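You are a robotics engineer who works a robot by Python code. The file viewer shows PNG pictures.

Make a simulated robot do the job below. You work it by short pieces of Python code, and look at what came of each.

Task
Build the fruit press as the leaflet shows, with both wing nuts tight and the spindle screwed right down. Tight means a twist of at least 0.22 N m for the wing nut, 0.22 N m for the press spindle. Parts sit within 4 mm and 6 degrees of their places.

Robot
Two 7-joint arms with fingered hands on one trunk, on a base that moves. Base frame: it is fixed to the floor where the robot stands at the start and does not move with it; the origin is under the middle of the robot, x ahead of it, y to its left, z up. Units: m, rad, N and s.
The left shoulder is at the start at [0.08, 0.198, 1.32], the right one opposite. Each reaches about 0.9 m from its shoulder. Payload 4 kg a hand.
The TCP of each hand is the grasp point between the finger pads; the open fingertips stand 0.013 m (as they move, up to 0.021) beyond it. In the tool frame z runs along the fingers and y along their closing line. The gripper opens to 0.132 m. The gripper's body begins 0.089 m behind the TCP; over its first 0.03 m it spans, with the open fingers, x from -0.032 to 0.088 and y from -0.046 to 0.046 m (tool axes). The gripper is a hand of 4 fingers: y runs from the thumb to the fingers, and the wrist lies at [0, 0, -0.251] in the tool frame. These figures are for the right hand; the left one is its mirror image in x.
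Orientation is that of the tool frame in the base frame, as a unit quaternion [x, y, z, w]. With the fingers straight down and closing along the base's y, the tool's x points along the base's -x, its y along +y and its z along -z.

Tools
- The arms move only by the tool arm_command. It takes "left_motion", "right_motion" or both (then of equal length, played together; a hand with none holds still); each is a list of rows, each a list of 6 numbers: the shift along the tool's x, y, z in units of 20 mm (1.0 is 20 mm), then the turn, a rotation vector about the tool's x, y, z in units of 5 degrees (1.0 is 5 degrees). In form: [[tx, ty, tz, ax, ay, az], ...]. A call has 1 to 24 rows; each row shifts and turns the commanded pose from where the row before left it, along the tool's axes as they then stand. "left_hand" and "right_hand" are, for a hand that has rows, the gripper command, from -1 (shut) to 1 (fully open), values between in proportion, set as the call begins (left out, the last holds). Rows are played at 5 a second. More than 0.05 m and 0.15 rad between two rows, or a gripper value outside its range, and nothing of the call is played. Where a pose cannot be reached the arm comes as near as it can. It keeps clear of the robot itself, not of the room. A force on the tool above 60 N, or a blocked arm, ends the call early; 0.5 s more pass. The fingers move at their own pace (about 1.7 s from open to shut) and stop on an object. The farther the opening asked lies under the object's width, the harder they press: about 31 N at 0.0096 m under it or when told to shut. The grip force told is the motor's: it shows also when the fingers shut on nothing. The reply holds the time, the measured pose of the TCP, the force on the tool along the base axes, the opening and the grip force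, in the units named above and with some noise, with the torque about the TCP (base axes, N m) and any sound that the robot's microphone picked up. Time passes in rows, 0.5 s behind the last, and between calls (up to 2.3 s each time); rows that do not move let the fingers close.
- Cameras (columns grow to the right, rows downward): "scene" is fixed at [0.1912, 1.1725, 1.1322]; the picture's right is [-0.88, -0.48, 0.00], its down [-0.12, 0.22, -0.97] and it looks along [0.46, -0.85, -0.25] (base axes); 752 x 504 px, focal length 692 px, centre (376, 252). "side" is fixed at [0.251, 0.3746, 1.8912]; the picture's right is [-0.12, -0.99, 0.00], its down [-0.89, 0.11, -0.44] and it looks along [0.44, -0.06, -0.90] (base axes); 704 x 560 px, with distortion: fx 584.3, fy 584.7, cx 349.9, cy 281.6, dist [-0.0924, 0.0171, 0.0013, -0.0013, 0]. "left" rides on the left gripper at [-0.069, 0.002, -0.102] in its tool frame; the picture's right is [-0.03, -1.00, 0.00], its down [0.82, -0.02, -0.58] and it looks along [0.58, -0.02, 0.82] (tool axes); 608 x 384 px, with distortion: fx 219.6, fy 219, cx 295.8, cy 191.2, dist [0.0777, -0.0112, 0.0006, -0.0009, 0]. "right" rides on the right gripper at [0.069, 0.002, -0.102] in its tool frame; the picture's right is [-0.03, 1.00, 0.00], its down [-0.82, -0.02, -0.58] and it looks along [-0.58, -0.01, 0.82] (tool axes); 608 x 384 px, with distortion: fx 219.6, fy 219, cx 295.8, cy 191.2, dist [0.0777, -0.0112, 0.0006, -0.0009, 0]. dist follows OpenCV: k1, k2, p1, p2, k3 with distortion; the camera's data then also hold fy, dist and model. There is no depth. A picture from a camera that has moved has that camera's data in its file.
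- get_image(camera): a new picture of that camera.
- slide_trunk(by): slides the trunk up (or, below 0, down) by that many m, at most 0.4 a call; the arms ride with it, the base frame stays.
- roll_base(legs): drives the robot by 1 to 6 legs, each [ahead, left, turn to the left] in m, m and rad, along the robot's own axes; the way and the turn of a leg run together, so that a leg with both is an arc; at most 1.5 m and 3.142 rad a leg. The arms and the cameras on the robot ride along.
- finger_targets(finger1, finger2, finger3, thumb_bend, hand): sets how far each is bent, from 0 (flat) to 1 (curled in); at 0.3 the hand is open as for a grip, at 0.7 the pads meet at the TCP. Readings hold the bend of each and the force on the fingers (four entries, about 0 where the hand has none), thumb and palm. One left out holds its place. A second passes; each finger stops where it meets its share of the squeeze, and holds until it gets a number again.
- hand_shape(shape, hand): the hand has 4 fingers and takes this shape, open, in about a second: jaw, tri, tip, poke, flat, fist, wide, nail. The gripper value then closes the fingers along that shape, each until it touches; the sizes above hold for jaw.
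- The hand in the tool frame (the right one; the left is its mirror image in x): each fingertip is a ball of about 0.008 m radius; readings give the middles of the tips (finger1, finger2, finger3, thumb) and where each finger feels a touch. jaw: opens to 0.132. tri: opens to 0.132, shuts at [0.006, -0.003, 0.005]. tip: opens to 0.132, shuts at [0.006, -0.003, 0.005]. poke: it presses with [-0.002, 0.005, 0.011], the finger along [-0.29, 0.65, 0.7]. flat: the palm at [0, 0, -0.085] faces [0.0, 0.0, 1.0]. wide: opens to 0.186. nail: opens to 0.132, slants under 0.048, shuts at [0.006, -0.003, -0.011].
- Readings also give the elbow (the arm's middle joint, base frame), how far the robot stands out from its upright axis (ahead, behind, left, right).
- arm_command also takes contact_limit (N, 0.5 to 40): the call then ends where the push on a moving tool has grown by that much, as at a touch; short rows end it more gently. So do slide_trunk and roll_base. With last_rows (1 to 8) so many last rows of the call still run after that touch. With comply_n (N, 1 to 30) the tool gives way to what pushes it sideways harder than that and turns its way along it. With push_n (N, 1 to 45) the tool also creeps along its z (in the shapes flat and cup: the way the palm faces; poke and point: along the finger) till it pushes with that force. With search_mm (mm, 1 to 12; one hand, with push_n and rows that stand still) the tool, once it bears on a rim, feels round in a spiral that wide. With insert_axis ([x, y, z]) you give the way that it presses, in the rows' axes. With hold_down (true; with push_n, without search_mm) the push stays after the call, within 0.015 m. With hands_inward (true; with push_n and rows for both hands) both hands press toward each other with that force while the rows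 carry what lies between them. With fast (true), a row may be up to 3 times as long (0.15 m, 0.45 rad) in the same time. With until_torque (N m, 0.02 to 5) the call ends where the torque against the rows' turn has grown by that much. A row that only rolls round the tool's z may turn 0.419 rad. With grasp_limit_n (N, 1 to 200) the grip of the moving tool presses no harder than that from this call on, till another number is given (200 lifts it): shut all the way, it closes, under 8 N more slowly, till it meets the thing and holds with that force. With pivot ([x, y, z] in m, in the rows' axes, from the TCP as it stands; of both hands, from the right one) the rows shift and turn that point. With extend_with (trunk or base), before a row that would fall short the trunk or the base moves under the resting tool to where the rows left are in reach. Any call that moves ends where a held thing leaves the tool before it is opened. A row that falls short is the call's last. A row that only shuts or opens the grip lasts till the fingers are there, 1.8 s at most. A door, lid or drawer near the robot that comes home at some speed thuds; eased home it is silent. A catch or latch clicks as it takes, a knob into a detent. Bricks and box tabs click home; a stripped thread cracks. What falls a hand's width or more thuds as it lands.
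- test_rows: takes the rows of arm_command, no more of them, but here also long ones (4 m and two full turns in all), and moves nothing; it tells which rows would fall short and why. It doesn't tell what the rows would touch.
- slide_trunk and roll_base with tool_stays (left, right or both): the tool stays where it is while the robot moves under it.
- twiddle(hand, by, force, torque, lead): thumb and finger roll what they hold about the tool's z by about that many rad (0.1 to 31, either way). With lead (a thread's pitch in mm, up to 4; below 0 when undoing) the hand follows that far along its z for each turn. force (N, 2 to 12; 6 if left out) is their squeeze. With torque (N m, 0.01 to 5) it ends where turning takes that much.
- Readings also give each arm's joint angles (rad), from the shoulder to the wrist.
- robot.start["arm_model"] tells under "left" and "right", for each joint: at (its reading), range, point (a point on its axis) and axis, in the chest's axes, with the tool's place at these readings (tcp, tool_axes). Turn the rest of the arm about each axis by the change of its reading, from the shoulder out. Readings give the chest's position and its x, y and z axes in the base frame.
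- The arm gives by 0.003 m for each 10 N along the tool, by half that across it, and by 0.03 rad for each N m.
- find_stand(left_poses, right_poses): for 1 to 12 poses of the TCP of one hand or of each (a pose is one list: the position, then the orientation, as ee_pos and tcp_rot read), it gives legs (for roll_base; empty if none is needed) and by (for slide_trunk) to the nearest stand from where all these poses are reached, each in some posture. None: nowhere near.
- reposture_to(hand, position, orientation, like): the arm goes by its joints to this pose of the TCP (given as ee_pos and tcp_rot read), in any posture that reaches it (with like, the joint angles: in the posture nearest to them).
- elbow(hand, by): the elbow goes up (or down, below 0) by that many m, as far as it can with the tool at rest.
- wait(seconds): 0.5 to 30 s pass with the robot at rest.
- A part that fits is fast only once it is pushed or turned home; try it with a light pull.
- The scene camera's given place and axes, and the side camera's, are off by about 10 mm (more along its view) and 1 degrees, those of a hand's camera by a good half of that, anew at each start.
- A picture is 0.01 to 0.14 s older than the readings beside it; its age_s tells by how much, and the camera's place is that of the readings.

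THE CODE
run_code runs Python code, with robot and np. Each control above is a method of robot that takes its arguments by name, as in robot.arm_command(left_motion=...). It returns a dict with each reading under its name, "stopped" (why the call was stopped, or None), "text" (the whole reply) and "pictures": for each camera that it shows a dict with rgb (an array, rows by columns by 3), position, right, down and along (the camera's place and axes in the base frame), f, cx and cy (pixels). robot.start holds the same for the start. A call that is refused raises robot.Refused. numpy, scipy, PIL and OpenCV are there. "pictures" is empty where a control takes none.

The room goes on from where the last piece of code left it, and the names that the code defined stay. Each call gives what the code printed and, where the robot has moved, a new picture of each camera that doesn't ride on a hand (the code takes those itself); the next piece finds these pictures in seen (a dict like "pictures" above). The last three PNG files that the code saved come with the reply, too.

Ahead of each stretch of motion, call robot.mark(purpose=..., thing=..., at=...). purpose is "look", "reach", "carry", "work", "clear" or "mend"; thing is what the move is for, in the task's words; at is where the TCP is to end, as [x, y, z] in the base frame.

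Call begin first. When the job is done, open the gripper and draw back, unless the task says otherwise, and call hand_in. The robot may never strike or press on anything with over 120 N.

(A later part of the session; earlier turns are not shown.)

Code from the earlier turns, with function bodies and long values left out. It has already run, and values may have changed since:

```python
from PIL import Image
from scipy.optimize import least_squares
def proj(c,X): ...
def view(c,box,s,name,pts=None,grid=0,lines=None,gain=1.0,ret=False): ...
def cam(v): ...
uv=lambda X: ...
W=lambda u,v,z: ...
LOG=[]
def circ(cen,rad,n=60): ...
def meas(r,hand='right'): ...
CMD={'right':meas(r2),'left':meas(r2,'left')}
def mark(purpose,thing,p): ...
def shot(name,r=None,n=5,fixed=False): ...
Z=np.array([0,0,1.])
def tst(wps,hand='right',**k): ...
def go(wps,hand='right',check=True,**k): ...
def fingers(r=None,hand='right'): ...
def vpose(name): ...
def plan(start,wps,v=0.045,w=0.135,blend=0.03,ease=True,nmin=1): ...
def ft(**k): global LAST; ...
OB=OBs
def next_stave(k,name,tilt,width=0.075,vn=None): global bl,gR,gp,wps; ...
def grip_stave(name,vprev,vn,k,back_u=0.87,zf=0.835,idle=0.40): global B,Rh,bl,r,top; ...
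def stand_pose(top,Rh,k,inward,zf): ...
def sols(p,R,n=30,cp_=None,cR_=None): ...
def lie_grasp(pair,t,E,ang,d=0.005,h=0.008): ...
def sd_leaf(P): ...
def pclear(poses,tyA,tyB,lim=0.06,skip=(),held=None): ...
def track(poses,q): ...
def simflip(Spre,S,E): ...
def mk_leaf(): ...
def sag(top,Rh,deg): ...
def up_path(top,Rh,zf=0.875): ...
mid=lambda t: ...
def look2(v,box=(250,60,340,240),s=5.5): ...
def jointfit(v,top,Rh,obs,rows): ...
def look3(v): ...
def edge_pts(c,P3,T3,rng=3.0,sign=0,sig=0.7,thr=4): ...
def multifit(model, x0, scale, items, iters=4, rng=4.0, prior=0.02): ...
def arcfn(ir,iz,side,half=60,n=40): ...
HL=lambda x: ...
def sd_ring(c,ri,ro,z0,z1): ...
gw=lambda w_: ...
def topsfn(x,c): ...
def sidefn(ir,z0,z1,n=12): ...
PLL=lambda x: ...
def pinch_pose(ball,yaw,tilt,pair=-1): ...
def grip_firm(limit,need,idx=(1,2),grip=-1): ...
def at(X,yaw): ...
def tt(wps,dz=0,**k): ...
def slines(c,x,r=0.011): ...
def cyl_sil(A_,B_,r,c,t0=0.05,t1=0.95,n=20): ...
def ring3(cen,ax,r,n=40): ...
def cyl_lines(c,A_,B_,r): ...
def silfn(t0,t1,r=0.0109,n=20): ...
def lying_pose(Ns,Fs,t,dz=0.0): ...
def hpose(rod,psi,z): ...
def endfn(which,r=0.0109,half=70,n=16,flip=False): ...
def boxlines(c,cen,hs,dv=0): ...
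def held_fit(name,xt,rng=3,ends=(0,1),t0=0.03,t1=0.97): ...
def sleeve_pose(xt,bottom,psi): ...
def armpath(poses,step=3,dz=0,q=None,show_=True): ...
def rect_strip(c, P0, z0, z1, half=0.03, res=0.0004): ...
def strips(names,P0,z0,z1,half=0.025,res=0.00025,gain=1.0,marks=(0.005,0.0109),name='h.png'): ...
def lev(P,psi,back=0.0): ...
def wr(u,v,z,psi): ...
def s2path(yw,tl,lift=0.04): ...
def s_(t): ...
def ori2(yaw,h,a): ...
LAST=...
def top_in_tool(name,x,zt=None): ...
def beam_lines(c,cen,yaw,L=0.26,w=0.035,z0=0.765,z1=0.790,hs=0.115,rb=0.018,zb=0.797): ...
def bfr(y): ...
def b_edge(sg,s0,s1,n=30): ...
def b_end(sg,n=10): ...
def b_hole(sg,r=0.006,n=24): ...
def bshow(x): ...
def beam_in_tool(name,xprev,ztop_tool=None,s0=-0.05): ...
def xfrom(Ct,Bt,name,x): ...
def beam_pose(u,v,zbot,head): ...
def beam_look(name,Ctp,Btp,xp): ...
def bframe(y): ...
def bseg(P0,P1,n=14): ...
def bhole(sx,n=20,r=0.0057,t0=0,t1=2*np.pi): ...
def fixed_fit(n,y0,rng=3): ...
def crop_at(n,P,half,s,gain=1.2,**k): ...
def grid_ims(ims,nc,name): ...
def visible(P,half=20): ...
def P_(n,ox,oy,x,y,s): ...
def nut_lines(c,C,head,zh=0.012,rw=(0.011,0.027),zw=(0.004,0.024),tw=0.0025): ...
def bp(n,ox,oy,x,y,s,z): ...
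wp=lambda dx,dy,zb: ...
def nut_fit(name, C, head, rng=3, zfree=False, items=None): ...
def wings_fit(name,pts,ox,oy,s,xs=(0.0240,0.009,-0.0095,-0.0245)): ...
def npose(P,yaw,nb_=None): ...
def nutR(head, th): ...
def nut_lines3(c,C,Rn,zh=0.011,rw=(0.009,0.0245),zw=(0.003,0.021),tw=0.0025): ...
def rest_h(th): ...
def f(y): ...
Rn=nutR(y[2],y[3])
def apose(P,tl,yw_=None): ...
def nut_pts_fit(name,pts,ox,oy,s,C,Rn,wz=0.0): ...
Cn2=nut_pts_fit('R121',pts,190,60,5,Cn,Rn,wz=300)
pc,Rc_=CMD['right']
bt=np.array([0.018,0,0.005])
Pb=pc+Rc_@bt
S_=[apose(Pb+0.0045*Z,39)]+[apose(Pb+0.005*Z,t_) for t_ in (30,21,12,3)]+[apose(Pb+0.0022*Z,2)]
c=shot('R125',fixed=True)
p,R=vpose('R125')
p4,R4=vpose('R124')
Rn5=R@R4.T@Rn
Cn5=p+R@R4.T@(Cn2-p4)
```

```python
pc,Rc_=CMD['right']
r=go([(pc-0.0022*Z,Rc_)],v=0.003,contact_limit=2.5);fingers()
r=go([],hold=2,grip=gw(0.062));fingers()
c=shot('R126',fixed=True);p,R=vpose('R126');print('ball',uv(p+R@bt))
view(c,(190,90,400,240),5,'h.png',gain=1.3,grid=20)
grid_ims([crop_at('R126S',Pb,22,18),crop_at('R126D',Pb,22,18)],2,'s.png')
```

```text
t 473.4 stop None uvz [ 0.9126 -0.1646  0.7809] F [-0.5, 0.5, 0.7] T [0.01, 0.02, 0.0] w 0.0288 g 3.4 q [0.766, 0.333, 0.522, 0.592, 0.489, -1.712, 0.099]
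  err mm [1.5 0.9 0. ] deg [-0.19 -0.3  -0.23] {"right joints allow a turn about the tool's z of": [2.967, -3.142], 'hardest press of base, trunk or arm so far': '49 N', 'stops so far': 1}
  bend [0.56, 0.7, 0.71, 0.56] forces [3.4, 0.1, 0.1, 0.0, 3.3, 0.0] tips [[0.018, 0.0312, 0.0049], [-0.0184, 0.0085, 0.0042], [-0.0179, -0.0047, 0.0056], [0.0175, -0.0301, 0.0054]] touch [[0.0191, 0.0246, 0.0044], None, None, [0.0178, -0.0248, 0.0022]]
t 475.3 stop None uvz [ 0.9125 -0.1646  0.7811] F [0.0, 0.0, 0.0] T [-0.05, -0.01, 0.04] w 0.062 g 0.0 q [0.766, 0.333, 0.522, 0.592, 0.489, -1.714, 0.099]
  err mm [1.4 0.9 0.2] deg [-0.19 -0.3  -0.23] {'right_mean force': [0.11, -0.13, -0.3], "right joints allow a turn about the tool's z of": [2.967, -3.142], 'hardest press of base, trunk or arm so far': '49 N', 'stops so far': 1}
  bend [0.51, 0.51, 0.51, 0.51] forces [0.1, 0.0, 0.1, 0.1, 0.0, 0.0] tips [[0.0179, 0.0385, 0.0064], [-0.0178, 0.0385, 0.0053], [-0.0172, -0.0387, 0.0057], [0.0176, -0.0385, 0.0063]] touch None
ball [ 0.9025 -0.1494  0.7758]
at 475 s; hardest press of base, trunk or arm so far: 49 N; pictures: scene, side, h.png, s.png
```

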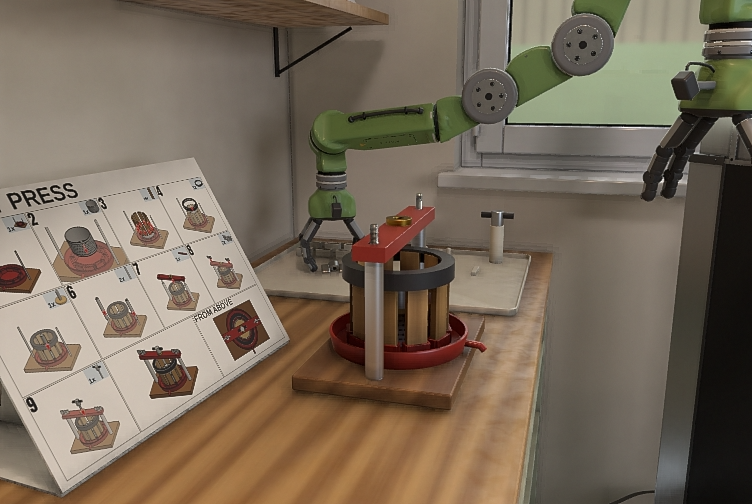

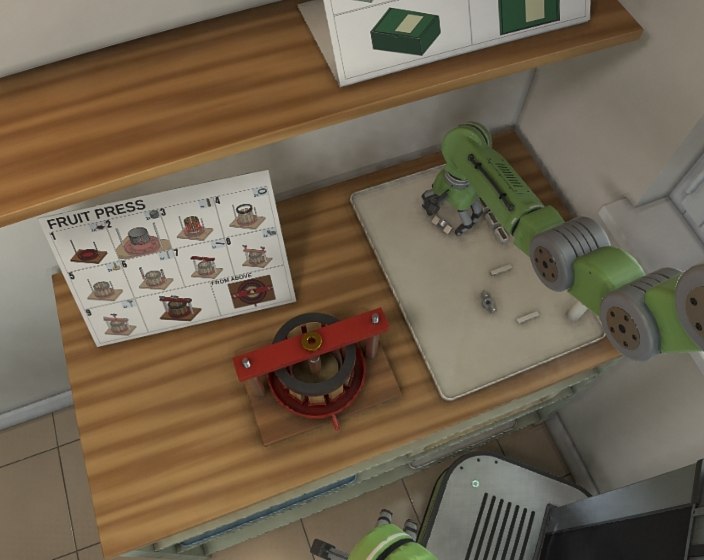

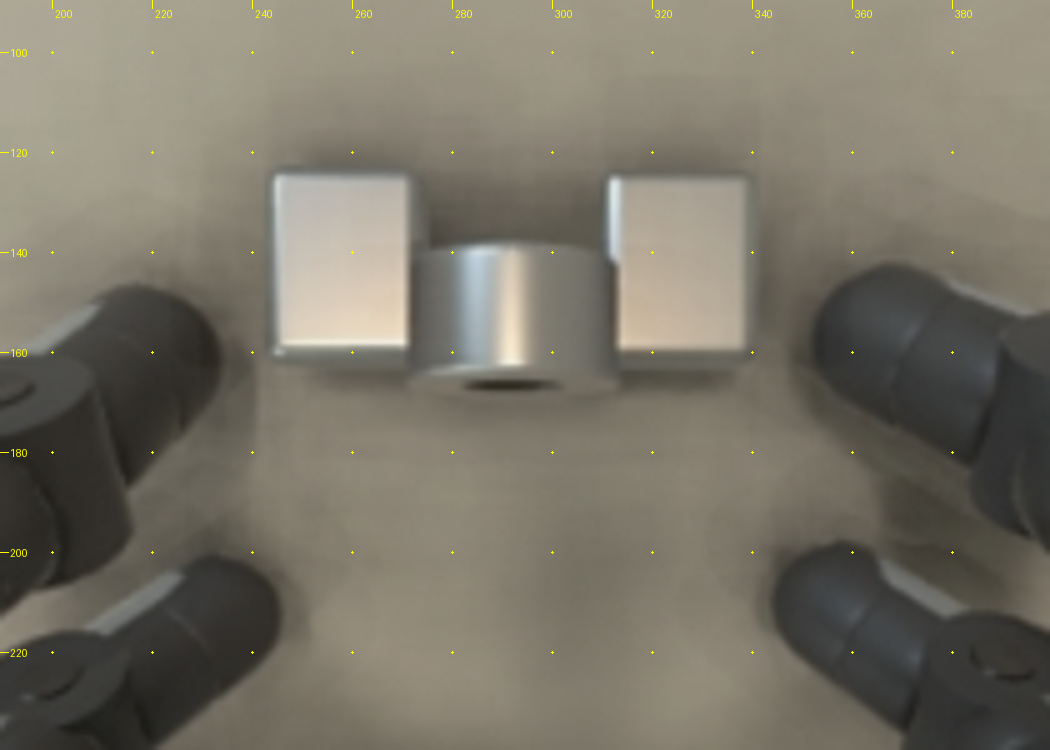

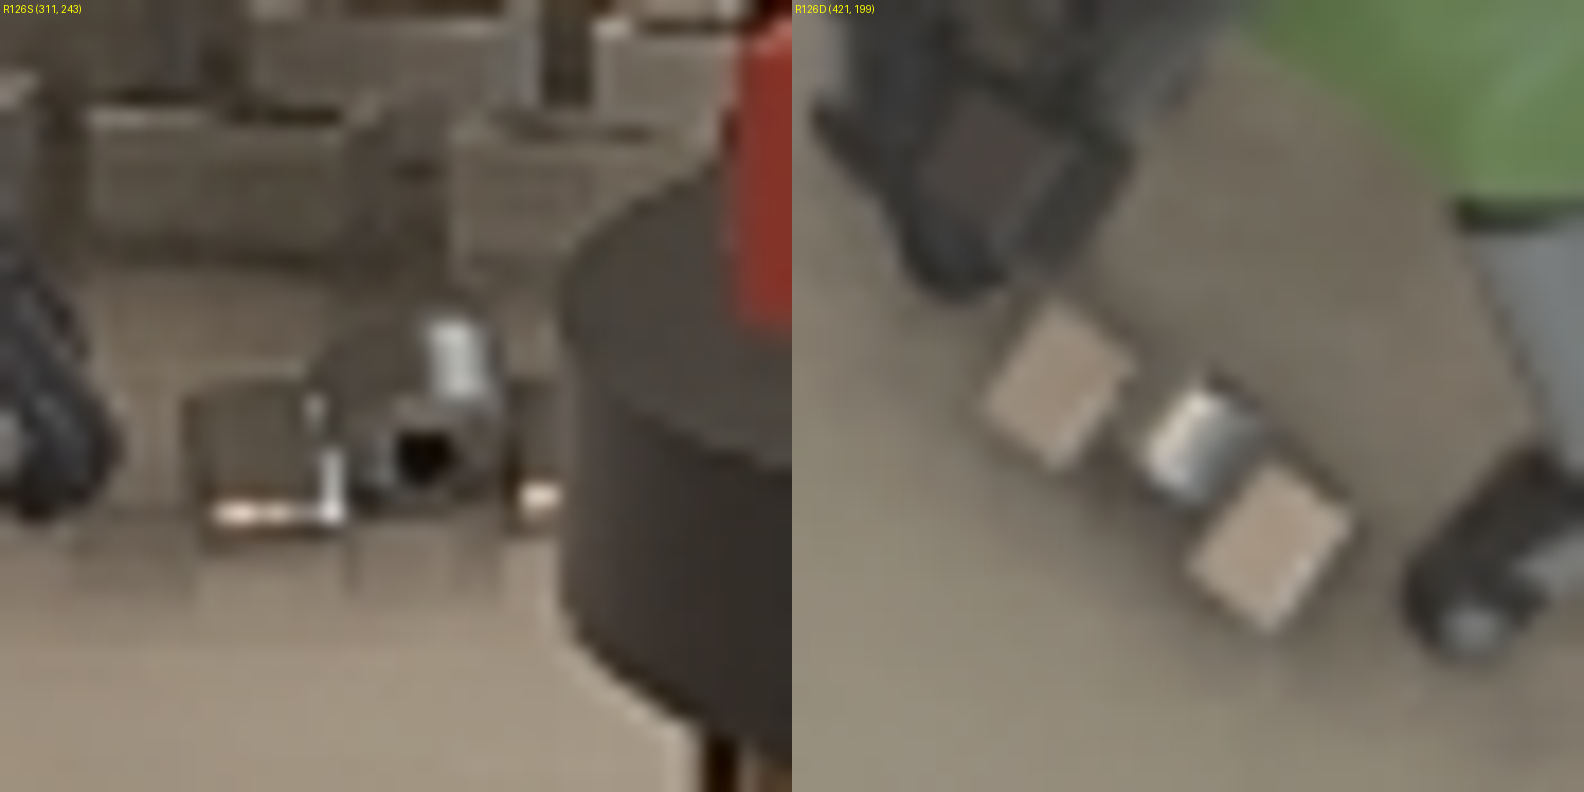

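```python
rows=set()
for r in LOG:
    if 'right_bend' in r:
        for b,t_ in zip(r['right_bend'],r['right_fingertips']):
            if b<0.4 or b>0.72: rows.add((r['right_shape'],b,round(abs(t_[1]),3),round(t_[2],3)))
for x in sorted(rows): print(x)
for r in LOG:
    if r.get('right_shape')=='fingers': print(r['t'],r['right_bend'],r['right_finger forces'],r['right_finger_force'])
```

```text
('fingers', 0.36, 0.069, 0.006)
('fingers', 0.37, 0.069, 0.005)
('fingers', 0.39, 0.059, 0.006)
('jaw', 0.29, 0.074, 0.006)
('jaw', 0.3, 0.074, 0.004)
('jaw', 0.3, 0.074, 0.005)
('jaw', 0.3, 0.074, 0.006)
('jaw', 0.3, 0.075, 0.005)
('jaw', 0.34, 0.067, 0.004)
('jaw', 0.34, 0.067, 0.005)
('jaw', 0.34, 0.067, 0.006)
('tip', 0.3, 0.074, 0.005)
('tip', 0.3, 0.074, 0.006)
('tip', 0.3, 0.075, 0.005)
('tip', 0.3, 0.075, 0.006)
('tip', 0.31, 0.074, 0.005)
('tip', 0.36, 0.064, 0.004)
('tip', 0.36, 0.064, 0.005)
('tip', 0.36, 0.064, 0.006)
('tip', 0.73, 0.003, 0.003)
('wide', 0.0, 0.101, -0.014)
('wide', 0.02, 0.101, -0.012)
('wide', 0.02, 0.102, -0.013)
('wide', 0.02, 0.103, -0.013)
('wide', 0.04, 0.092, -0.005)
('wide', 0.05, 0.09, -0.005)
('wide', 0.05, 0.092, -0.005)
('wide', 0.13, 0.092, -0.006)
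('wide', 0.14, 0.091, -0.007)
('wide', 0.14, 0.091, -0.006)
('wide', 0.14, 0.092, -0.006)
('wide', 0.15, 0.09, -0.006)
('wide', 0.17, 0.08, 0.001)
('wide', 0.18, 0.081, 0.001)
('wide', 0.18, 0.082, 0.001)
('wide', 0.2, 0.081, 0.001)
('wide', 0.24, 0.081, 0.001)
('wide', 0.24, 0.082, 0.001)
('wide', 0.25, 0.08, 0.001)
('wide', 0.26, 0.079, 0.001)
('wide', 0.26, 0.079, 0.002)
56.3 [0.65, 0.61, 0.61, 0.72] [11.3, 0.0, 0.0, 0.1, 11.3, 0.0] 11.5
57.4 [0.65, 0.61, 0.61, 0.69] [0.1, 0.0, 0.0, 0.0, 0.1, 0.0] 0.0
58.4 [0.65, 0.61, 0.61, 0.7] [6.6, 0.1, 0.1, 0.0, 6.5, 0.0] 7.1
63.2 [0.64, 0.61, 0.61, 0.71] [6.4, 0.1, 0.0, 0.0, 6.2, 0.0] 6.3
65.2 [0.64, 0.61, 0.61, 0.71] [6.3, 0.1, 0.0, 0.1, 6.4, 0.0] 6.6
67.7 [0.65, 0.61, 0.61, 0.72] [3.8, 0.0, 0.1, 0.0, 3.6, 0.0] 3.7
93.3 [0.47, 0.69, 0.7, 0.42] [0.0, 8.3, 8.5, 0.1, 0.0, 0.0] 8.2
98.1 [0.47, 0.69, 0.7, 0.41] [0.0, 8.6, 8.5, 0.1, 0.0, 0.0] 8.3
102.0 [0.47, 0.69, 0.7, 0.41] [0.1, 9.2, 9.4, 0.0, 0.0, 0.0] 9.4
103.0 [0.39, 0.64, 0.64, 0.41] [0.0, 0.0, 0.1, 0.0, 0.0, 0.0] 0.0
104.4 [0.39, 0.64, 0.64, 0.41] [0.0, 0.1, 0.0, 0.1, 0.0, 0.0] 0.2
108.6 [0.39, 0.64, 0.64, 0.41] [0.1, 0.0, 0.0, 0.0, 0.0, 0.0] 0.0
132.3 [0.52, 0.69, 0.69, 0.43] [0.0, 10.9, 10.9, 0.0, 0.0, 0.1] 10.4
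137.8 [0.52, 0.69, 0.69, 0.43] [0.0, 10.7, 10.7, 0.0, 0.1, 0.0] 10.5
141.0 [0.52, 0.69, 0.69, 0.43] [0.0, 10.9, 10.8, 0.0, 0.0, 0.0] 10.6
142.9 [0.52, 0.69, 0.69, 0.43] [0.1, 10.9, 10.8, 0.0, 0.0, 0.0] 10.8
153.4 [0.53, 0.7, 0.68, 0.43] [0.0, 10.2, 10.2, 0.0, 0.0, 0.0] 9.5
158.8 [0.53, 0.7, 0.68, 0.43] [0.1, 9.8, 9.9, 0.0, 0.0, 0.0] 10.1
161.6 [0.53, 0.7, 0.68, 0.43] [0.0, 8.5, 8.4, 0.1, 0.0, 0.1] 8.4
172.4 [0.52, 0.7, 0.69, 0.43] [0.0, 10.0, 10.1, 0.1, 0.0, 0.0] 10.4
177.9 [0.51, 0.7, 0.69, 0.42] [0.0, 9.4, 9.4, 0.1, 0.0, 0.1] 9.5
180.8 [0.51, 0.7, 0.69, 0.42] [0.0, 9.0, 9.0, 0.1, 0.0, 0.1] 9.2
191.6 [0.47, 0.69, 0.69, 0.36] [0.0, 9.9, 9.9, 0.0, 0.0, 0.0] 10.0
195.4 [0.46, 0.69, 0.69, 0.36] [0.0, 9.8, 9.7, 0.1, 0.1, 0.0] 9.7
198.7 [0.46, 0.69, 0.69, 0.36] [0.0, 9.5, 9.5, 0.0, 0.1, 0.0] 9.7
201.5 [0.46, 0.69, 0.69, 0.36] [0.0, 9.9, 9.8, 0.0, 0.0, 0.1] 10.0
213.3 [0.46, 0.69, 0.69, 0.37] [0.1, 9.8, 9.7, 0.1, 0.0, 0.1] 10.8
216.6 [0.45, 0.69, 0.69, 0.37] [0.0, 9.7, 9.7, 0.0, 0.0, 0.0] 9.8
219.9 [0.45, 0.69, 0.69, 0.37] [0.0, 9.3, 9.4, 0.0, 0.0, 0.1] 9.8
222.7 [0.45, 0.69, 0.69, 0.37] [0.1, 8.7, 8.8, 0.0, 0.0, 0.0] 8.9
at 475 s; hardest press of base, trunk or arm so far: 49 N; pictures: none, as the robot has not moved
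```

```python
import inspect
c=shot('R127',fixed=True,n=8)
view(c,(150,40,450,300),4,'a.png',gain=1.2)
Image.fromarray(cam('R127D')['rgb']).resize((1056,840)).save('b.png')
Image.fromarray(cam('R127S')['rgb']).resize((1128,756)).save('c.png')
```

```text
at 475 s; hardest press of base, trunk or arm so far: 49 N; pictures: a.png, b.png, c.png
```

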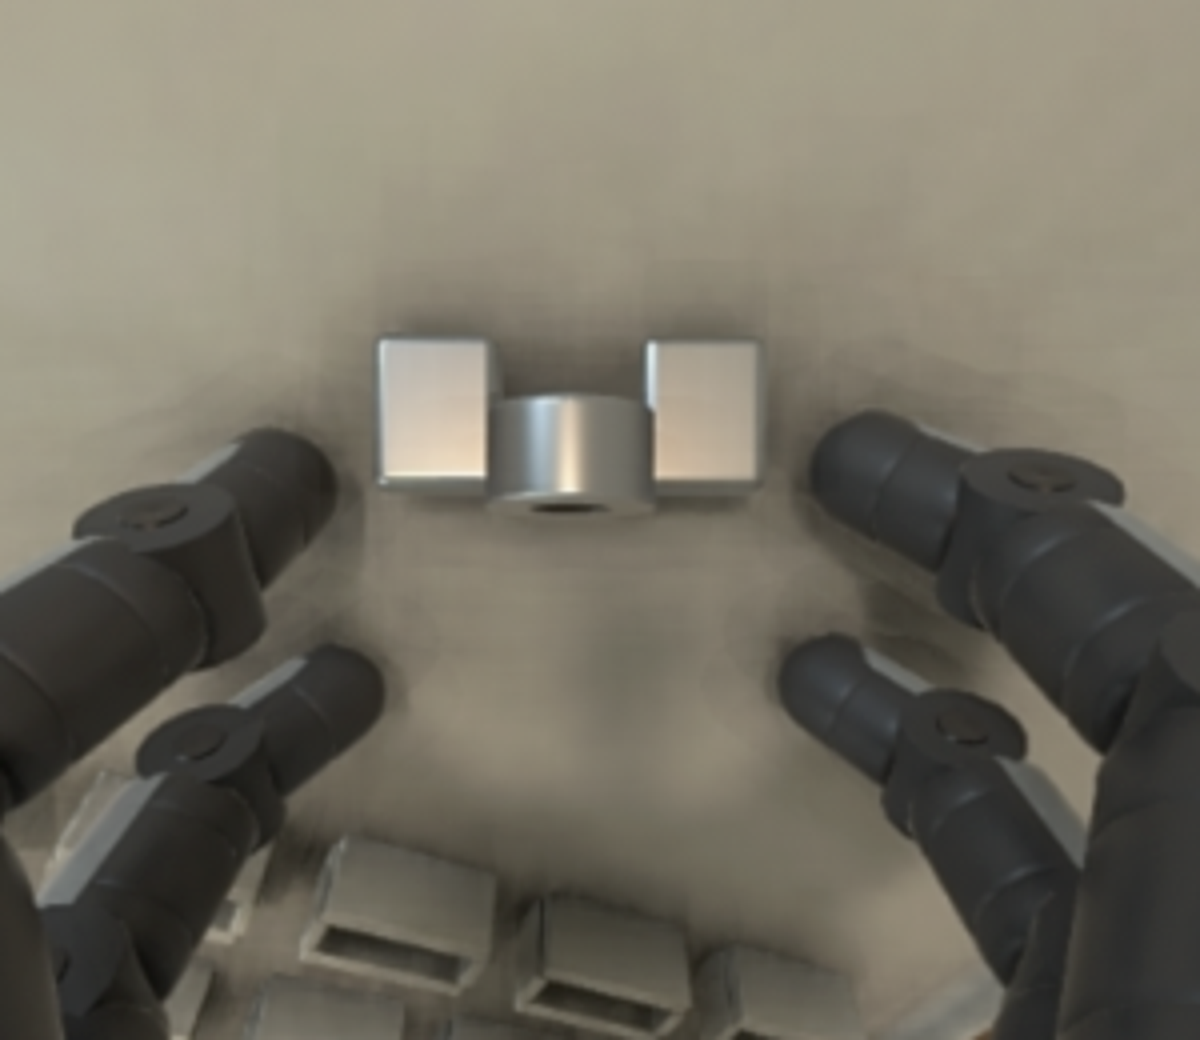

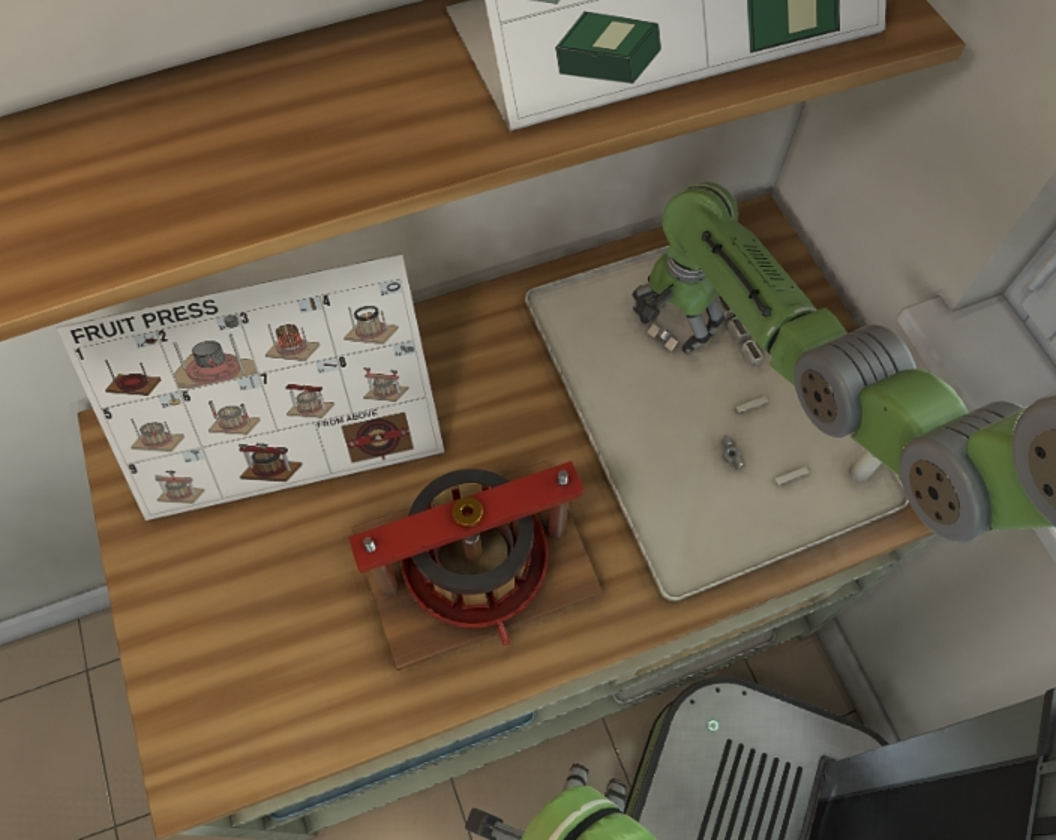

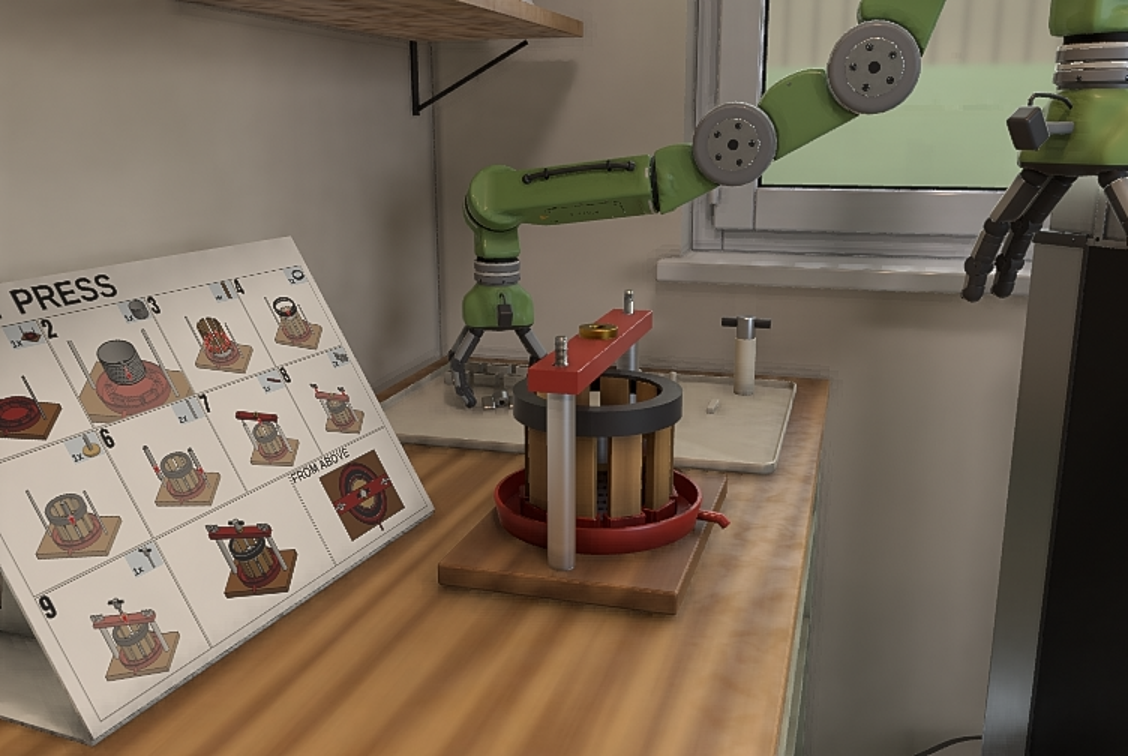

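```python
c=cam('R127')
pts=[((377,338),(-0.025,-0.0025,0.021)),((763,339),(0.025,-0.0025,0.021)),((380,483),(-0.025,-0.0025,0.003)),((760,483),(0.025,-0.0025,0.003)),((491,338),(-0.009,-0.0025,0.021)),((646,339),(0.009,-0.0025,0.021))]
obs=np.array([(150+a/4-0.5,40+b/4-0.5) for (a,b),_ in pts]);M=np.array([m for _,m in pts])
def zrest(th):
    R_=nutR(0,th);P=np.r_[circ([0,0,0],0.011),circ([0,0,0.011],0.011),[[0.02,0.0025,0.021],[0.02,-0.0025,0.021]]]@R_.T
    return 0.765-P[:,2].min()
def f(x):
    R_=nutR(x[2],x[3]);C=W(x[0],x[1],zrest(x[3])+x[4])
    return np.r_[(proj(c,C+M@R_.T)-obs).ravel(),x[4]*500,(x[3]-130)*0.1]
so=least_squares(f,[0.9,-0.15,27,128,0],x_scale=[.001,.001,1,1,.001]);print(so.x,so.fun.round(1),zrest(so.x[3]))
Rn=nutR(so.x[2],so.x[3]);Cn2=W(so.x[0],so.x[1],zrest(so.x[3])+so.x[4]);hd2=so.x[2];th2=so.x[3]
view(c,(220,100,370,190),8,'a.png',gain=1.2,lines=nut_lines3(c,Cn2,Rn,rw=(0.009,0.025)))
for zz in (0.003,0.007,0.012,0.021): print(zz,uv(Cn2+Rn@[0,0,zz]))
p,R=meas(LAST);print([uv(p+R@np.array(t)).round(4) for t in LAST['right_fingertips']])
```

```text
[  0.9029  -0.1511  26.2439 123.4145  -0.0024] [-1.   0.2  0.6  0.1 -0.8 -0.3  0.7 -0.4  2.1  0.4 -1.5  0.2 -1.2 -0.7] 0.7802361501844418
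0.003 [ 0.9018 -0.1489  0.7762]
0.007 [ 0.9003 -0.1459  0.7739]
0.012 [ 0.8984 -0.1421  0.7712]
0.021 [ 0.8951 -0.1354  0.7662]
[array([ 0.9383, -0.131 ,  0.7741]), array([ 0.955 , -0.1625,  0.7766]), array([ 0.8865, -0.198 ,  0.776 ]), array([ 0.8704, -0.1672,  0.774 ])]
at 475 s; hardest press of base, trunk or arm so far: 49 N; pictures: a.png
```

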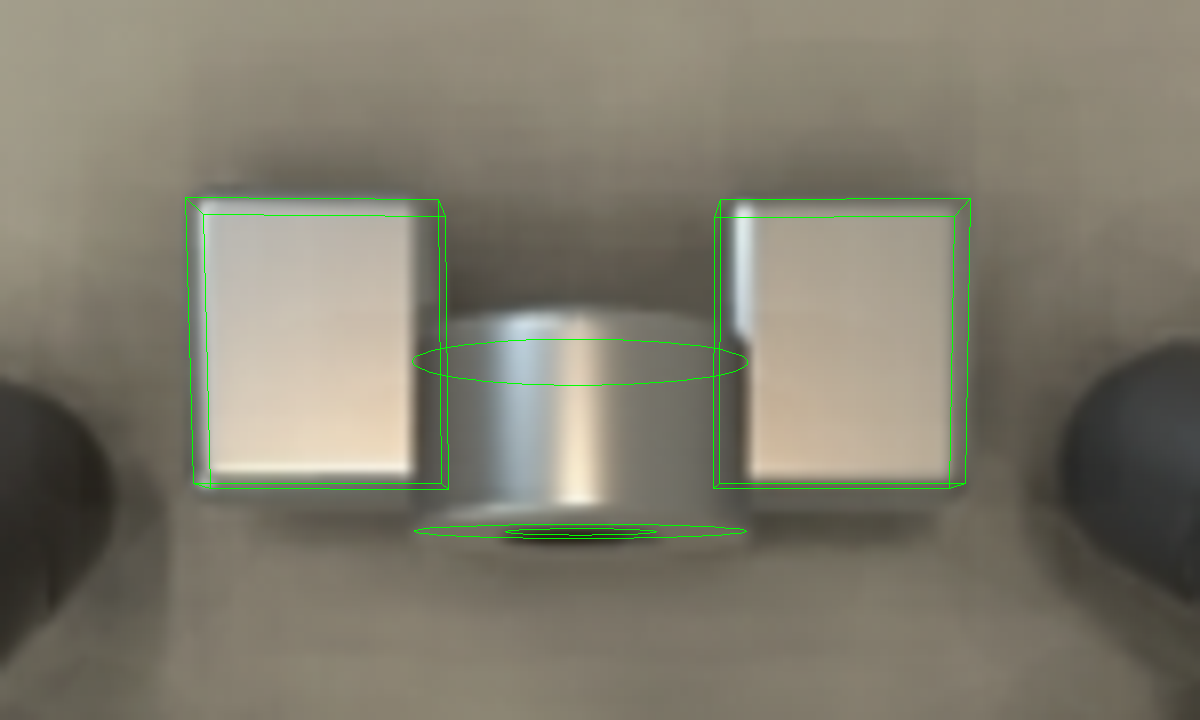

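```python
c=cam('R127')
view(c,(235,110,350,180),12,'a.png',gain=1.5,grid=5)
d=c['position']-Cn2;print(uv(d),np.degrees(np.arctan2(d@np.cross(Z,Rn[:,0]),d[2])))
ims=[crop_at('R127S',Cn2,22,14,gain=1.3),crop_at('R127D',Cn2,22,14,gain=1.3)]
grid_ims(ims,2,'b.png')
for r in LOG[-14:]:
    print(r['t'],r['right_bend'],r['right_fingertips'][0],r['right_fingertips'][3],r['right_width'])
print([ (r['right_bend'],r['right_fingertips']) for r in LOG if min(r['right_bend'])<0.2][:3])
```

```text
[-0.0261  0.0549  0.101 ] 31.019077831484953
454.3 [0.45, 0.45, 0.45, 0.46] [0.0181, 0.0484, 0.0052] [0.0189, -0.0488, 0.0054] 0.0808
456.0 [0.45, 0.45, 0.45, 0.46] [0.0181, 0.0484, 0.0052] [0.0189, -0.0498, 0.0047] 0.0809
457.9 [0.45, 0.45, 0.45, 0.46] [0.0181, 0.0484, 0.0052] [0.0189, -0.0498, 0.0047] 0.0809
458.8 [0.58, 0.59, 0.58, 0.59] [0.0176, 0.0278, 0.005] [0.0192, -0.0264, 0.0052] 0.0371
459.9 [0.71, 0.71, 0.7, 0.67] [0.0191, 0.0076, 0.0032] [0.0189, -0.0085, 0.0024] 0.0107
461.4 [0.67, 0.67, 0.67, 0.67] [0.0179, 0.0123, 0.0045] [0.0177, -0.0129, 0.0057] 0.0111
465.1 [0.52, 0.52, 0.52, 0.52] [0.0182, 0.0379, 0.005] [0.0185, -0.0379, 0.0052] 0.0599
466.5 [0.52, 0.52, 0.52, 0.52] [0.0182, 0.0379, 0.005] [0.0185, -0.0379, 0.0052] 0.0599
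467.8 [0.55, 0.61, 0.61, 0.55] [0.0185, 0.0324, 0.0055] [0.0177, -0.0321, 0.0048] 0.0426
469.3 [0.55, 0.7, 0.71, 0.56] [0.0185, 0.0324, 0.0055] [0.0176, -0.032, 0.0065] 0.0293
470.1 [0.56, 0.7, 0.72, 0.57] [0.018, 0.0312, 0.0049] [0.0176, -0.029, 0.0046] 0.0281
472.4 [0.56, 0.7, 0.71, 0.56] [0.018, 0.0312, 0.0049] [0.0175, -0.0301, 0.0054] 0.0288
473.4 [0.56, 0.7, 0.71, 0.56] [0.018, 0.0312, 0.0049] [0.0175, -0.0301, 0.0054] 0.0288
475.3 [0.51, 0.51, 0.51, 0.51] [0.0179, 0.0385, 0.0064] [0.0176, -0.0385, 0.0063] 0.062
[([0.02, 0.02, 0.02, 0.0], [[0.018, 0.1014, -0.0119], [-0.0178, 0.102, -0.0127], [-0.0182, -0.1028, -0.0128], [0.0181, -0.1008, -0.0136]]), ([0.14, 0.14, 0.15, 0.05], [[0.0183, 0.0912, -0.0058], [-0.0179, 0.0911, -0.007], [-0.0186, -0.0903, -0.0059], [0.0174, -0.0905, -0.0055]]), ([0.14, 0.14, 0.15, 0.05], [[0.0183, 0.0912, -0.0058], [-0.0179, 0.0911, -0.007], [-0.0186, -0.0903, -0.0059], [0.0174, -0.0905, -0.0055]])]
at 475 s; hardest press of base, trunk or arm so far: 49 N; pictures: a.png, b.png
```

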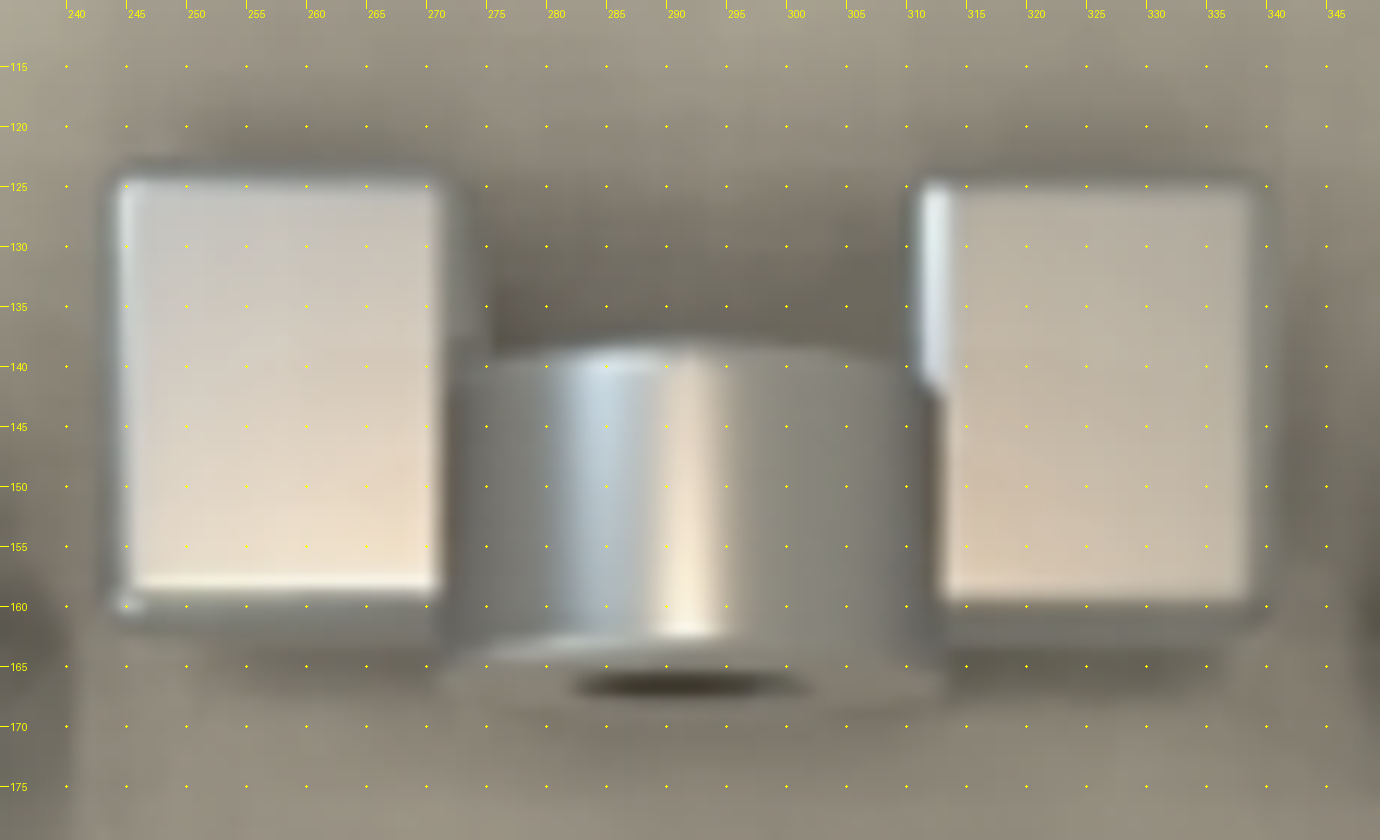

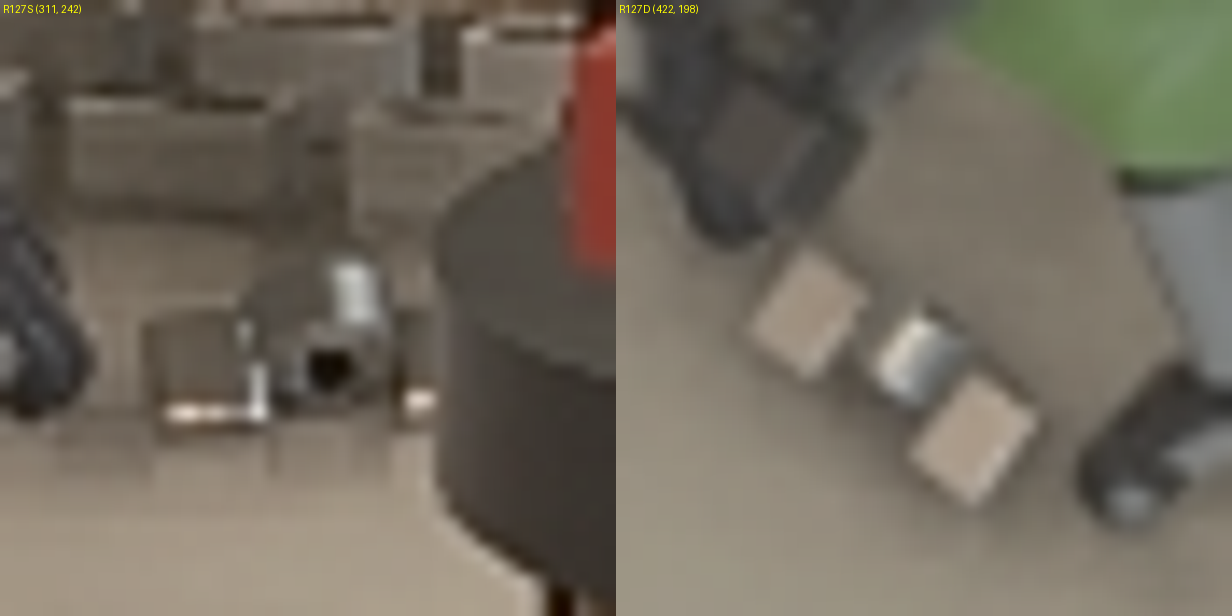

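```python
c=cam('R127')
obs=np.array([(243.2,123.2),(340.4,123.8),(243.6,160.0),(339.6,160.7),(291.8,166.4)])
M=np.array([(-0.025,-0.0025,0.021),(0.025,-0.0025,0.021),(-0.025,-0.0025,0.003),(0.025,-0.0025,0.003),(0,0,0)])
def f(x):
    R_=nutR(x[2],130);C=W(x[0],x[1],zrest(130)+x[3])
    return np.r_[(proj(c,C+M@R_.T)-obs).ravel(),x[3]*1000]
so=least_squares(f,[0.9,-0.15,27,0],x_scale=[.001,.001,1,.001]);print(so.x,so.fun.round(1),zrest(130))
hd2=so.x[2];Rn=nutR(hd2,130);Cn2=W(so.x[0],so.x[1],zrest(130)+so.x[3])
AX=Cn2+Rn@[0,0,0.007];print('axle',uv(AX))
yw=hd2-90
bp=lambda P,yaw,tl:pinch_pose(P,yaw,tl,-1)
AXt=AX.copy();AXt[2]=0.7762
hov=bp(AXt+0.018*Z,yw,20);pk=bp(AXt,yw,27)
OB.pop('nut2',None)
p0,R0=CMD['right']
w1=[(p0+0.008*Z,R0),hov]
print('to hover',tst(w1),pclear(plan(CMD['right'],w1),0.0385,0.0385,0.02))
print('pick',pclear([hov,pk],0.101,0.0385,0.02))
for spot,ye in (((0.87,-0.08),-140),((0.87,-0.09),-160),((0.88,-0.10),-175),((0.85,-0.06),-120),((0.86,-0.06),-130)):
    S=W(*spot,0.7765)
    mid=[bp(AXt+0.012*Z,yw,22)]+[bp(AXt+(S-AXt)*t+Z*h,yw+(ye-yw)*ty,22+(-71-22)*tt_) for t,h,ty,tt_ in ((0.3,0.025,0.35,0.25),(0.65,0.028,0.7,0.55),(1,0.014,1,0.95))]+[bp(S,ye,-71)]
    ps=plan(pk,mid,v=0.04,w=0.13)
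    print(spot,ye,len(ps),tst([hov,pk]+mid,v=0.06,w=0.2),pclear(ps,0.101,0.032,0.03))
    armpath([hov,pk]+ps,step=8)
```

```text
[ 0.9023 -0.1502 25.8573 -0.0007] [-0.4  0.9  0.3  1.1 -1.  -0.7  1.1 -0.9  0.1 -0.1 -0.7] 0.7804941663269352
axle [ 0.9    -0.1454  0.7753]
to hover None [(8.9, 'trayF', 'fingerA+1', 1.0), (13.9, 'table', 'fingerA+1', 1.0)]
pick [(-8.1, 'table', 'fingerA+1', 1.0), (-7.9, 'trayF', 'fingerA+1', 1.0)]
(0.87, -0.08) -140 21 None [(-5.6, 'trayF', 'fingerA+1', 0.0), (-0.6, 'table', 'fingerA+1', 0.0)]
0 [ 0.892 -0.129  0.793] q [ 0.53  0.15  0.63  0.71  0.19 -1.74  0.41] e 0.0 elb [ 0.57 -0.14  1.09] w [ 0.85 -0.05  1.03] [(138, 'trayF'), (143, 'table')]
8 [ 0.891 -0.107  0.806] q [ 0.69  0.2   0.71  0.62  0.62 -1.83  0.75] e 0.0 elb [ 0.59 -0.16  1.11] w [ 0.89 -0.12  1.06] [(129, 'shelf'), (151, 'wallB')]
16 [ 0.88  -0.085  0.813] q [ 0.94 -0.29  0.77  0.98  1.12 -1.27  0.65] e 0.0 elb [ 0.46 -0.19  1.05] w [ 0.76 -0.23  0.99] [(96, 'spindle'), (111, 'sill')]
22 [ 0.871 -0.079  0.795] q [ 0.98 -0.27  0.44  1.    1.73 -0.93  0.02] e 0.0 elb [ 0.42 -0.19  1.03] w [ 0.69 -0.23  0.88] [(20, 'spindle'), (21, 'nut1')]
(0.87, -0.09) -160 23 None [(-5.6, 'trayF', 'fingerA+1', 0.0), (-0.6, 'table', 'fingerA+1', 0.0), (24.0, 'nut1', 'box', 1.0), (29.2, 'trayL', 'fingerA-1', 1.0)]
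0 [ 0.892 -0.129  0.793] q [ 0.53  0.15  0.63  0.71  0.19 -1.74  0.41] e 0.0 elb [ 0.57 -0.14  1.09] w [ 0.85 -0.05  1.03] [(138, 'trayF'), (143, 'table')]
8 [ 0.893 -0.113  0.804] q [ 0.67  0.22  0.69  0.6   0.56 -1.82  0.81] e 0.0 elb [ 0.59 -0.16  1.11] w [ 0.89 -0.11  1.06] [(130, 'shelf'), (149, 'wallB')]
16 [ 0.885 -0.097  0.815] q [ 0.85 -0.31  0.84  1.02  0.83 -1.28  1.02] e 0.0 elb [ 0.47 -0.19  1.06] w [ 0.77 -0.2   1.02] [(124, 'spindle'), (135, 'nut1')]
24 [ 0.871 -0.09   0.795] q [ 0.76 -0.25  0.11  1.37  1.64 -0.31 -0.01] e 0.0001 elb [ 0.37 -0.19  1.01] w [ 0.65 -0.17  0.88] [(8, 'nut1'), (29, 'trayF')]
(0.88, -0.1) -175 24 row 19 (row 19: joint 7 at its end (1 is at the shoulder); short by 0.003 m and 0.017 rad; another posture of the arm reaches the last pose; with extend_with the robot looks for a place from which the rows are in reach) [(-5.4, 'trayF', 'fingerA+1', 0.0), (-0.4, 'table', 'fingerA+1', 0.0)]
0 [ 0.892 -0.129  0.793] q [ 0.53  0.15  0.63  0.71  0.19 -1.74  0.41] e 0.0 elb [ 0.57 -0.14  1.09] w [ 0.85 -0.05  1.03] [(138, 'trayF'), (143, 'table')]
8 [ 0.897 -0.117  0.803] q [ 0.66  0.24  0.68  0.59  0.52 -1.81  0.85] e 0.0 elb [ 0.6  -0.15  1.11] w [ 0.89 -0.11  1.05] [(131, 'shelf'), (145, 'wallB')]
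16 [ 0.895 -0.107  0.816] q [ 0.81 -0.27  0.86  0.99  0.7  -1.31  1.24] e 0.0 elb [ 0.48 -0.19  1.07] w [ 0.78 -0.18  1.03] [(137, 'spindle'), (144, 'trayF')]
24 [ 0.882 -0.1    0.8  ] q [ 0.56 -0.23  0.08  1.43 -1.12 -0.21  2.85] e 0.0 elb [ 0.38 -0.19  1.01] w [ 0.65 -0.12  0.89] [(24, 'nut1'), (39, 'trayF')]
25 [ 0.881 -0.1    0.795] q [ 0.57 -0.08 -0.21  1.56 -1.28 -0.19  3.  ] e 0.0042 elb [ 0.38 -0.19  1.01] w [ 0.65 -0.12  0.88] [(18, 'nut1'), (33, 'trayF')]
(0.85, -0.06) -120 19 None [(-5.4, 'trayF', 'fingerA+1', 0.0), (-0.4, 'table', 'fingerA+1', 0.0)]
0 [ 0.892 -0.129  0.793] q [ 0.53  0.15  0.63  0.71  0.19 -1.74  0.41] e 0.0 elb [ 0.57 -0.14  1.09] w [ 0.85 -0.05  1.03] [(138, 'trayF'), (143, 'table')]
8 [ 0.88  -0.097  0.809] q [ 0.71  0.13  0.76  0.66  0.71 -1.84  0.66] e 0.0 elb [ 0.58 -0.17  1.1 ] w [ 0.88 -0.13  1.06] [(130, 'shelf'), (162, 'wallB')]
16 [ 0.856 -0.062  0.811] q [ 1.01 -0.21  0.7   0.85  1.46 -1.43  0.34] e 0.0 elb [ 0.48 -0.2   1.05] w [ 0.76 -0.25  0.95] [(63, 'spindle'), (80, 'sill')]
20 [ 0.851 -0.059  0.795] q [ 1.06 -0.12  0.51  0.75  1.77 -1.39  0.05] e 0.0 elb [ 0.48 -0.2   1.04] w [ 0.73 -0.26  0.88] [(12, 'spindle'), (29, 'trayF')]
(0.86, -0.06) -130 20 None [(-5.5, 'trayF', 'fingerA+1', 0.0), (-0.5, 'table', 'fingerA+1', 0.0), (28.6, 'trayL', 'fingerA-1', 1.0)]
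0 [ 0.892 -0.129  0.793] q [ 0.53  0.15  0.63  0.71  0.19 -1.74  0.41] e 0.0 elb [ 0.57 -0.14  1.09] w [ 0.85 -0.05  1.03] [(138, 'trayF'), (143, 'table')]
8 [ 0.886 -0.099  0.807] q [ 0.69  0.16  0.73  0.64  0.66 -1.83  0.71] e 0.0 elb [ 0.58 -0.16  1.1 ] w [ 0.88 -0.12  1.06] [(130, 'shelf'), (156, 'wallB')]
16 [ 0.868 -0.065  0.812] q [ 0.95 -0.27  0.73  0.95  1.28 -1.3   0.49] e 0.0 elb [ 0.46 -0.19  1.05] w [ 0.76 -0.23  0.97] [(81, 'spindle'), (98, 'nut1')]
21 [ 0.861 -0.059  0.795] q [ 1.   -0.21  0.48  0.89  1.75 -1.14  0.04] e 0.0 elb [ 0.45 -0.19  1.03] w [ 0.71 -0.24  0.88] [(20, 'spindle'), (26, 'nut1')]
at 475 s; hardest press of base, trunk or arm so far: 49 N; pictures: scene, side
```

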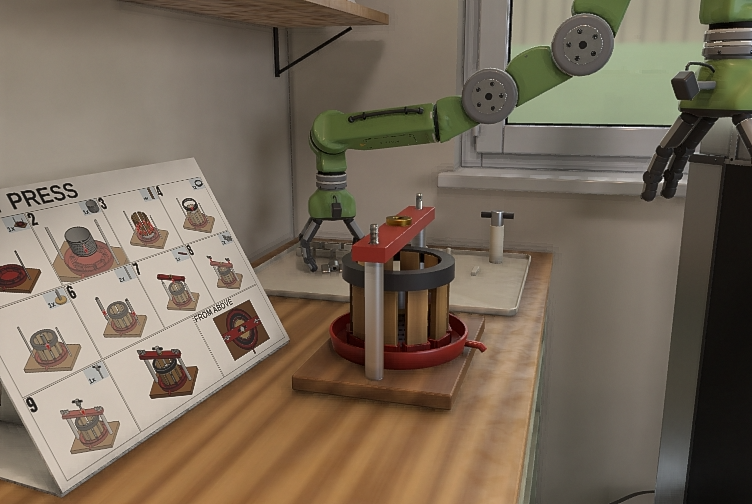

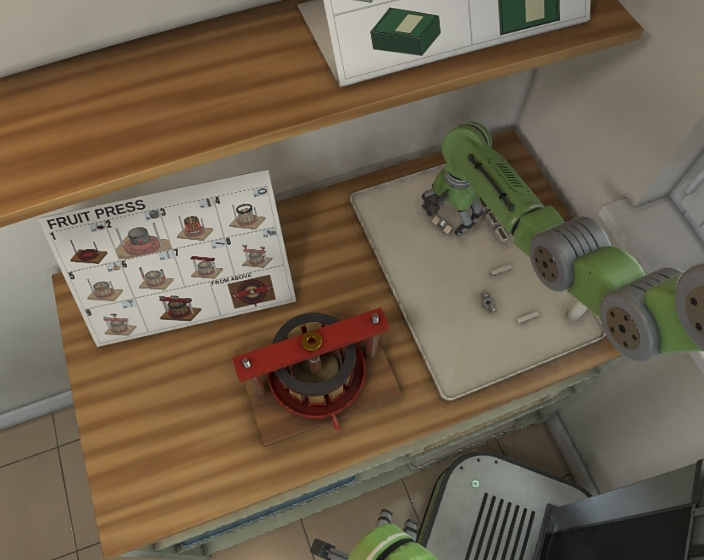

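```python
def finger_pts(sx,sy,ty):
    tt=[0.008,0.0215,0.050,0.074,0.10]
    dip=(np.interp(ty,tt,[0.027,0.036,0.054,0.069,0.088]),np.interp(ty,tt,[-0.011,-0.0135,-0.018,-0.020,-0.030]))
    pip=(np.interp(ty,tt,[0.043,0.048,0.056,0.058,0.068]),np.interp(ty,tt,[-0.043,-0.0444,-0.049,-0.051,-0.056]))
    K=np.array([[ty,np.interp(ty,[0.074,0.091,0.101],[0.005,-0.006,-0.013]),0.008],[*dip,0.0095],[*pip,0.0115],[0.032,-0.088,0.011]]);out=[]
    for a,b in zip(K[:-1],K[1:]):
        for t in np.linspace(0,1,5): k=a+(b-a)*t;out.append([sx*0.018,sy*k[0],k[1],k[2]])
    return out
hov=bp(AXt+0.020*Z,yw,20)
print('pick',pclear([hov,pk],0.101,0.0385,0.03))
mark('mend','wing nut',pk[0])
r=go([(p0+0.010*Z,R0),hov],v=0.03,w=0.12,blend=0.008)
ft(finger1=0.0,thumb_bend=0.0)
c=shot('R128',n=6)
view(c,(150,120,450,340),4,'a.png',gain=1.2,lines=nut_lines3(c,Cn2,Rn,rw=(0.009,0.025),zh=0.012))
```

```text
pick [(2.9, 'trayF', 'fingerA+1', 1.0), (7.9, 'table', 'fingerA+1', 1.0)]
t 477.1 stop None uvz [ 0.892  -0.1273  0.7941] F [0.1, -0.7, 0.7] T [0.02, -0.01, -0.05] w 0.062 g 0.1 q [0.532, 0.148, 0.628, 0.728, 0.185, -1.744, 0.415]
  err mm [ 0.1  1.4 -0.6] deg [-0.25 -0.3   0.07] {"right joints allow a turn about the tool's z of": [2.618, -3.316], 'hardest press of base, trunk or arm so far': '49 N', 'stops so far': 1}
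t 478.3 stop None uvz [ 0.8923 -0.1273  0.794 ] F [0.1, -0.6, -0.2] T [0.03, 0.03, 0.02] w 0.1159 g 0.1 q [0.532, 0.15, 0.627, 0.728, 0.187, -1.744, 0.414]
  bend [0.38, 0.51, 0.51, 0.4] forces [0.1, 0.0, 0.1, 0.1, 0.0, 0.0] tips [[0.0183, 0.0598, 0.0047], [-0.0178, 0.0385, 0.0053], [-0.0172, -0.0387, 0.0057], [0.0175, -0.0699, 0.0023]] touch None
at 478 s; hardest press of base, trunk or arm so far: 49 N; pictures: scene, side, a.png
```

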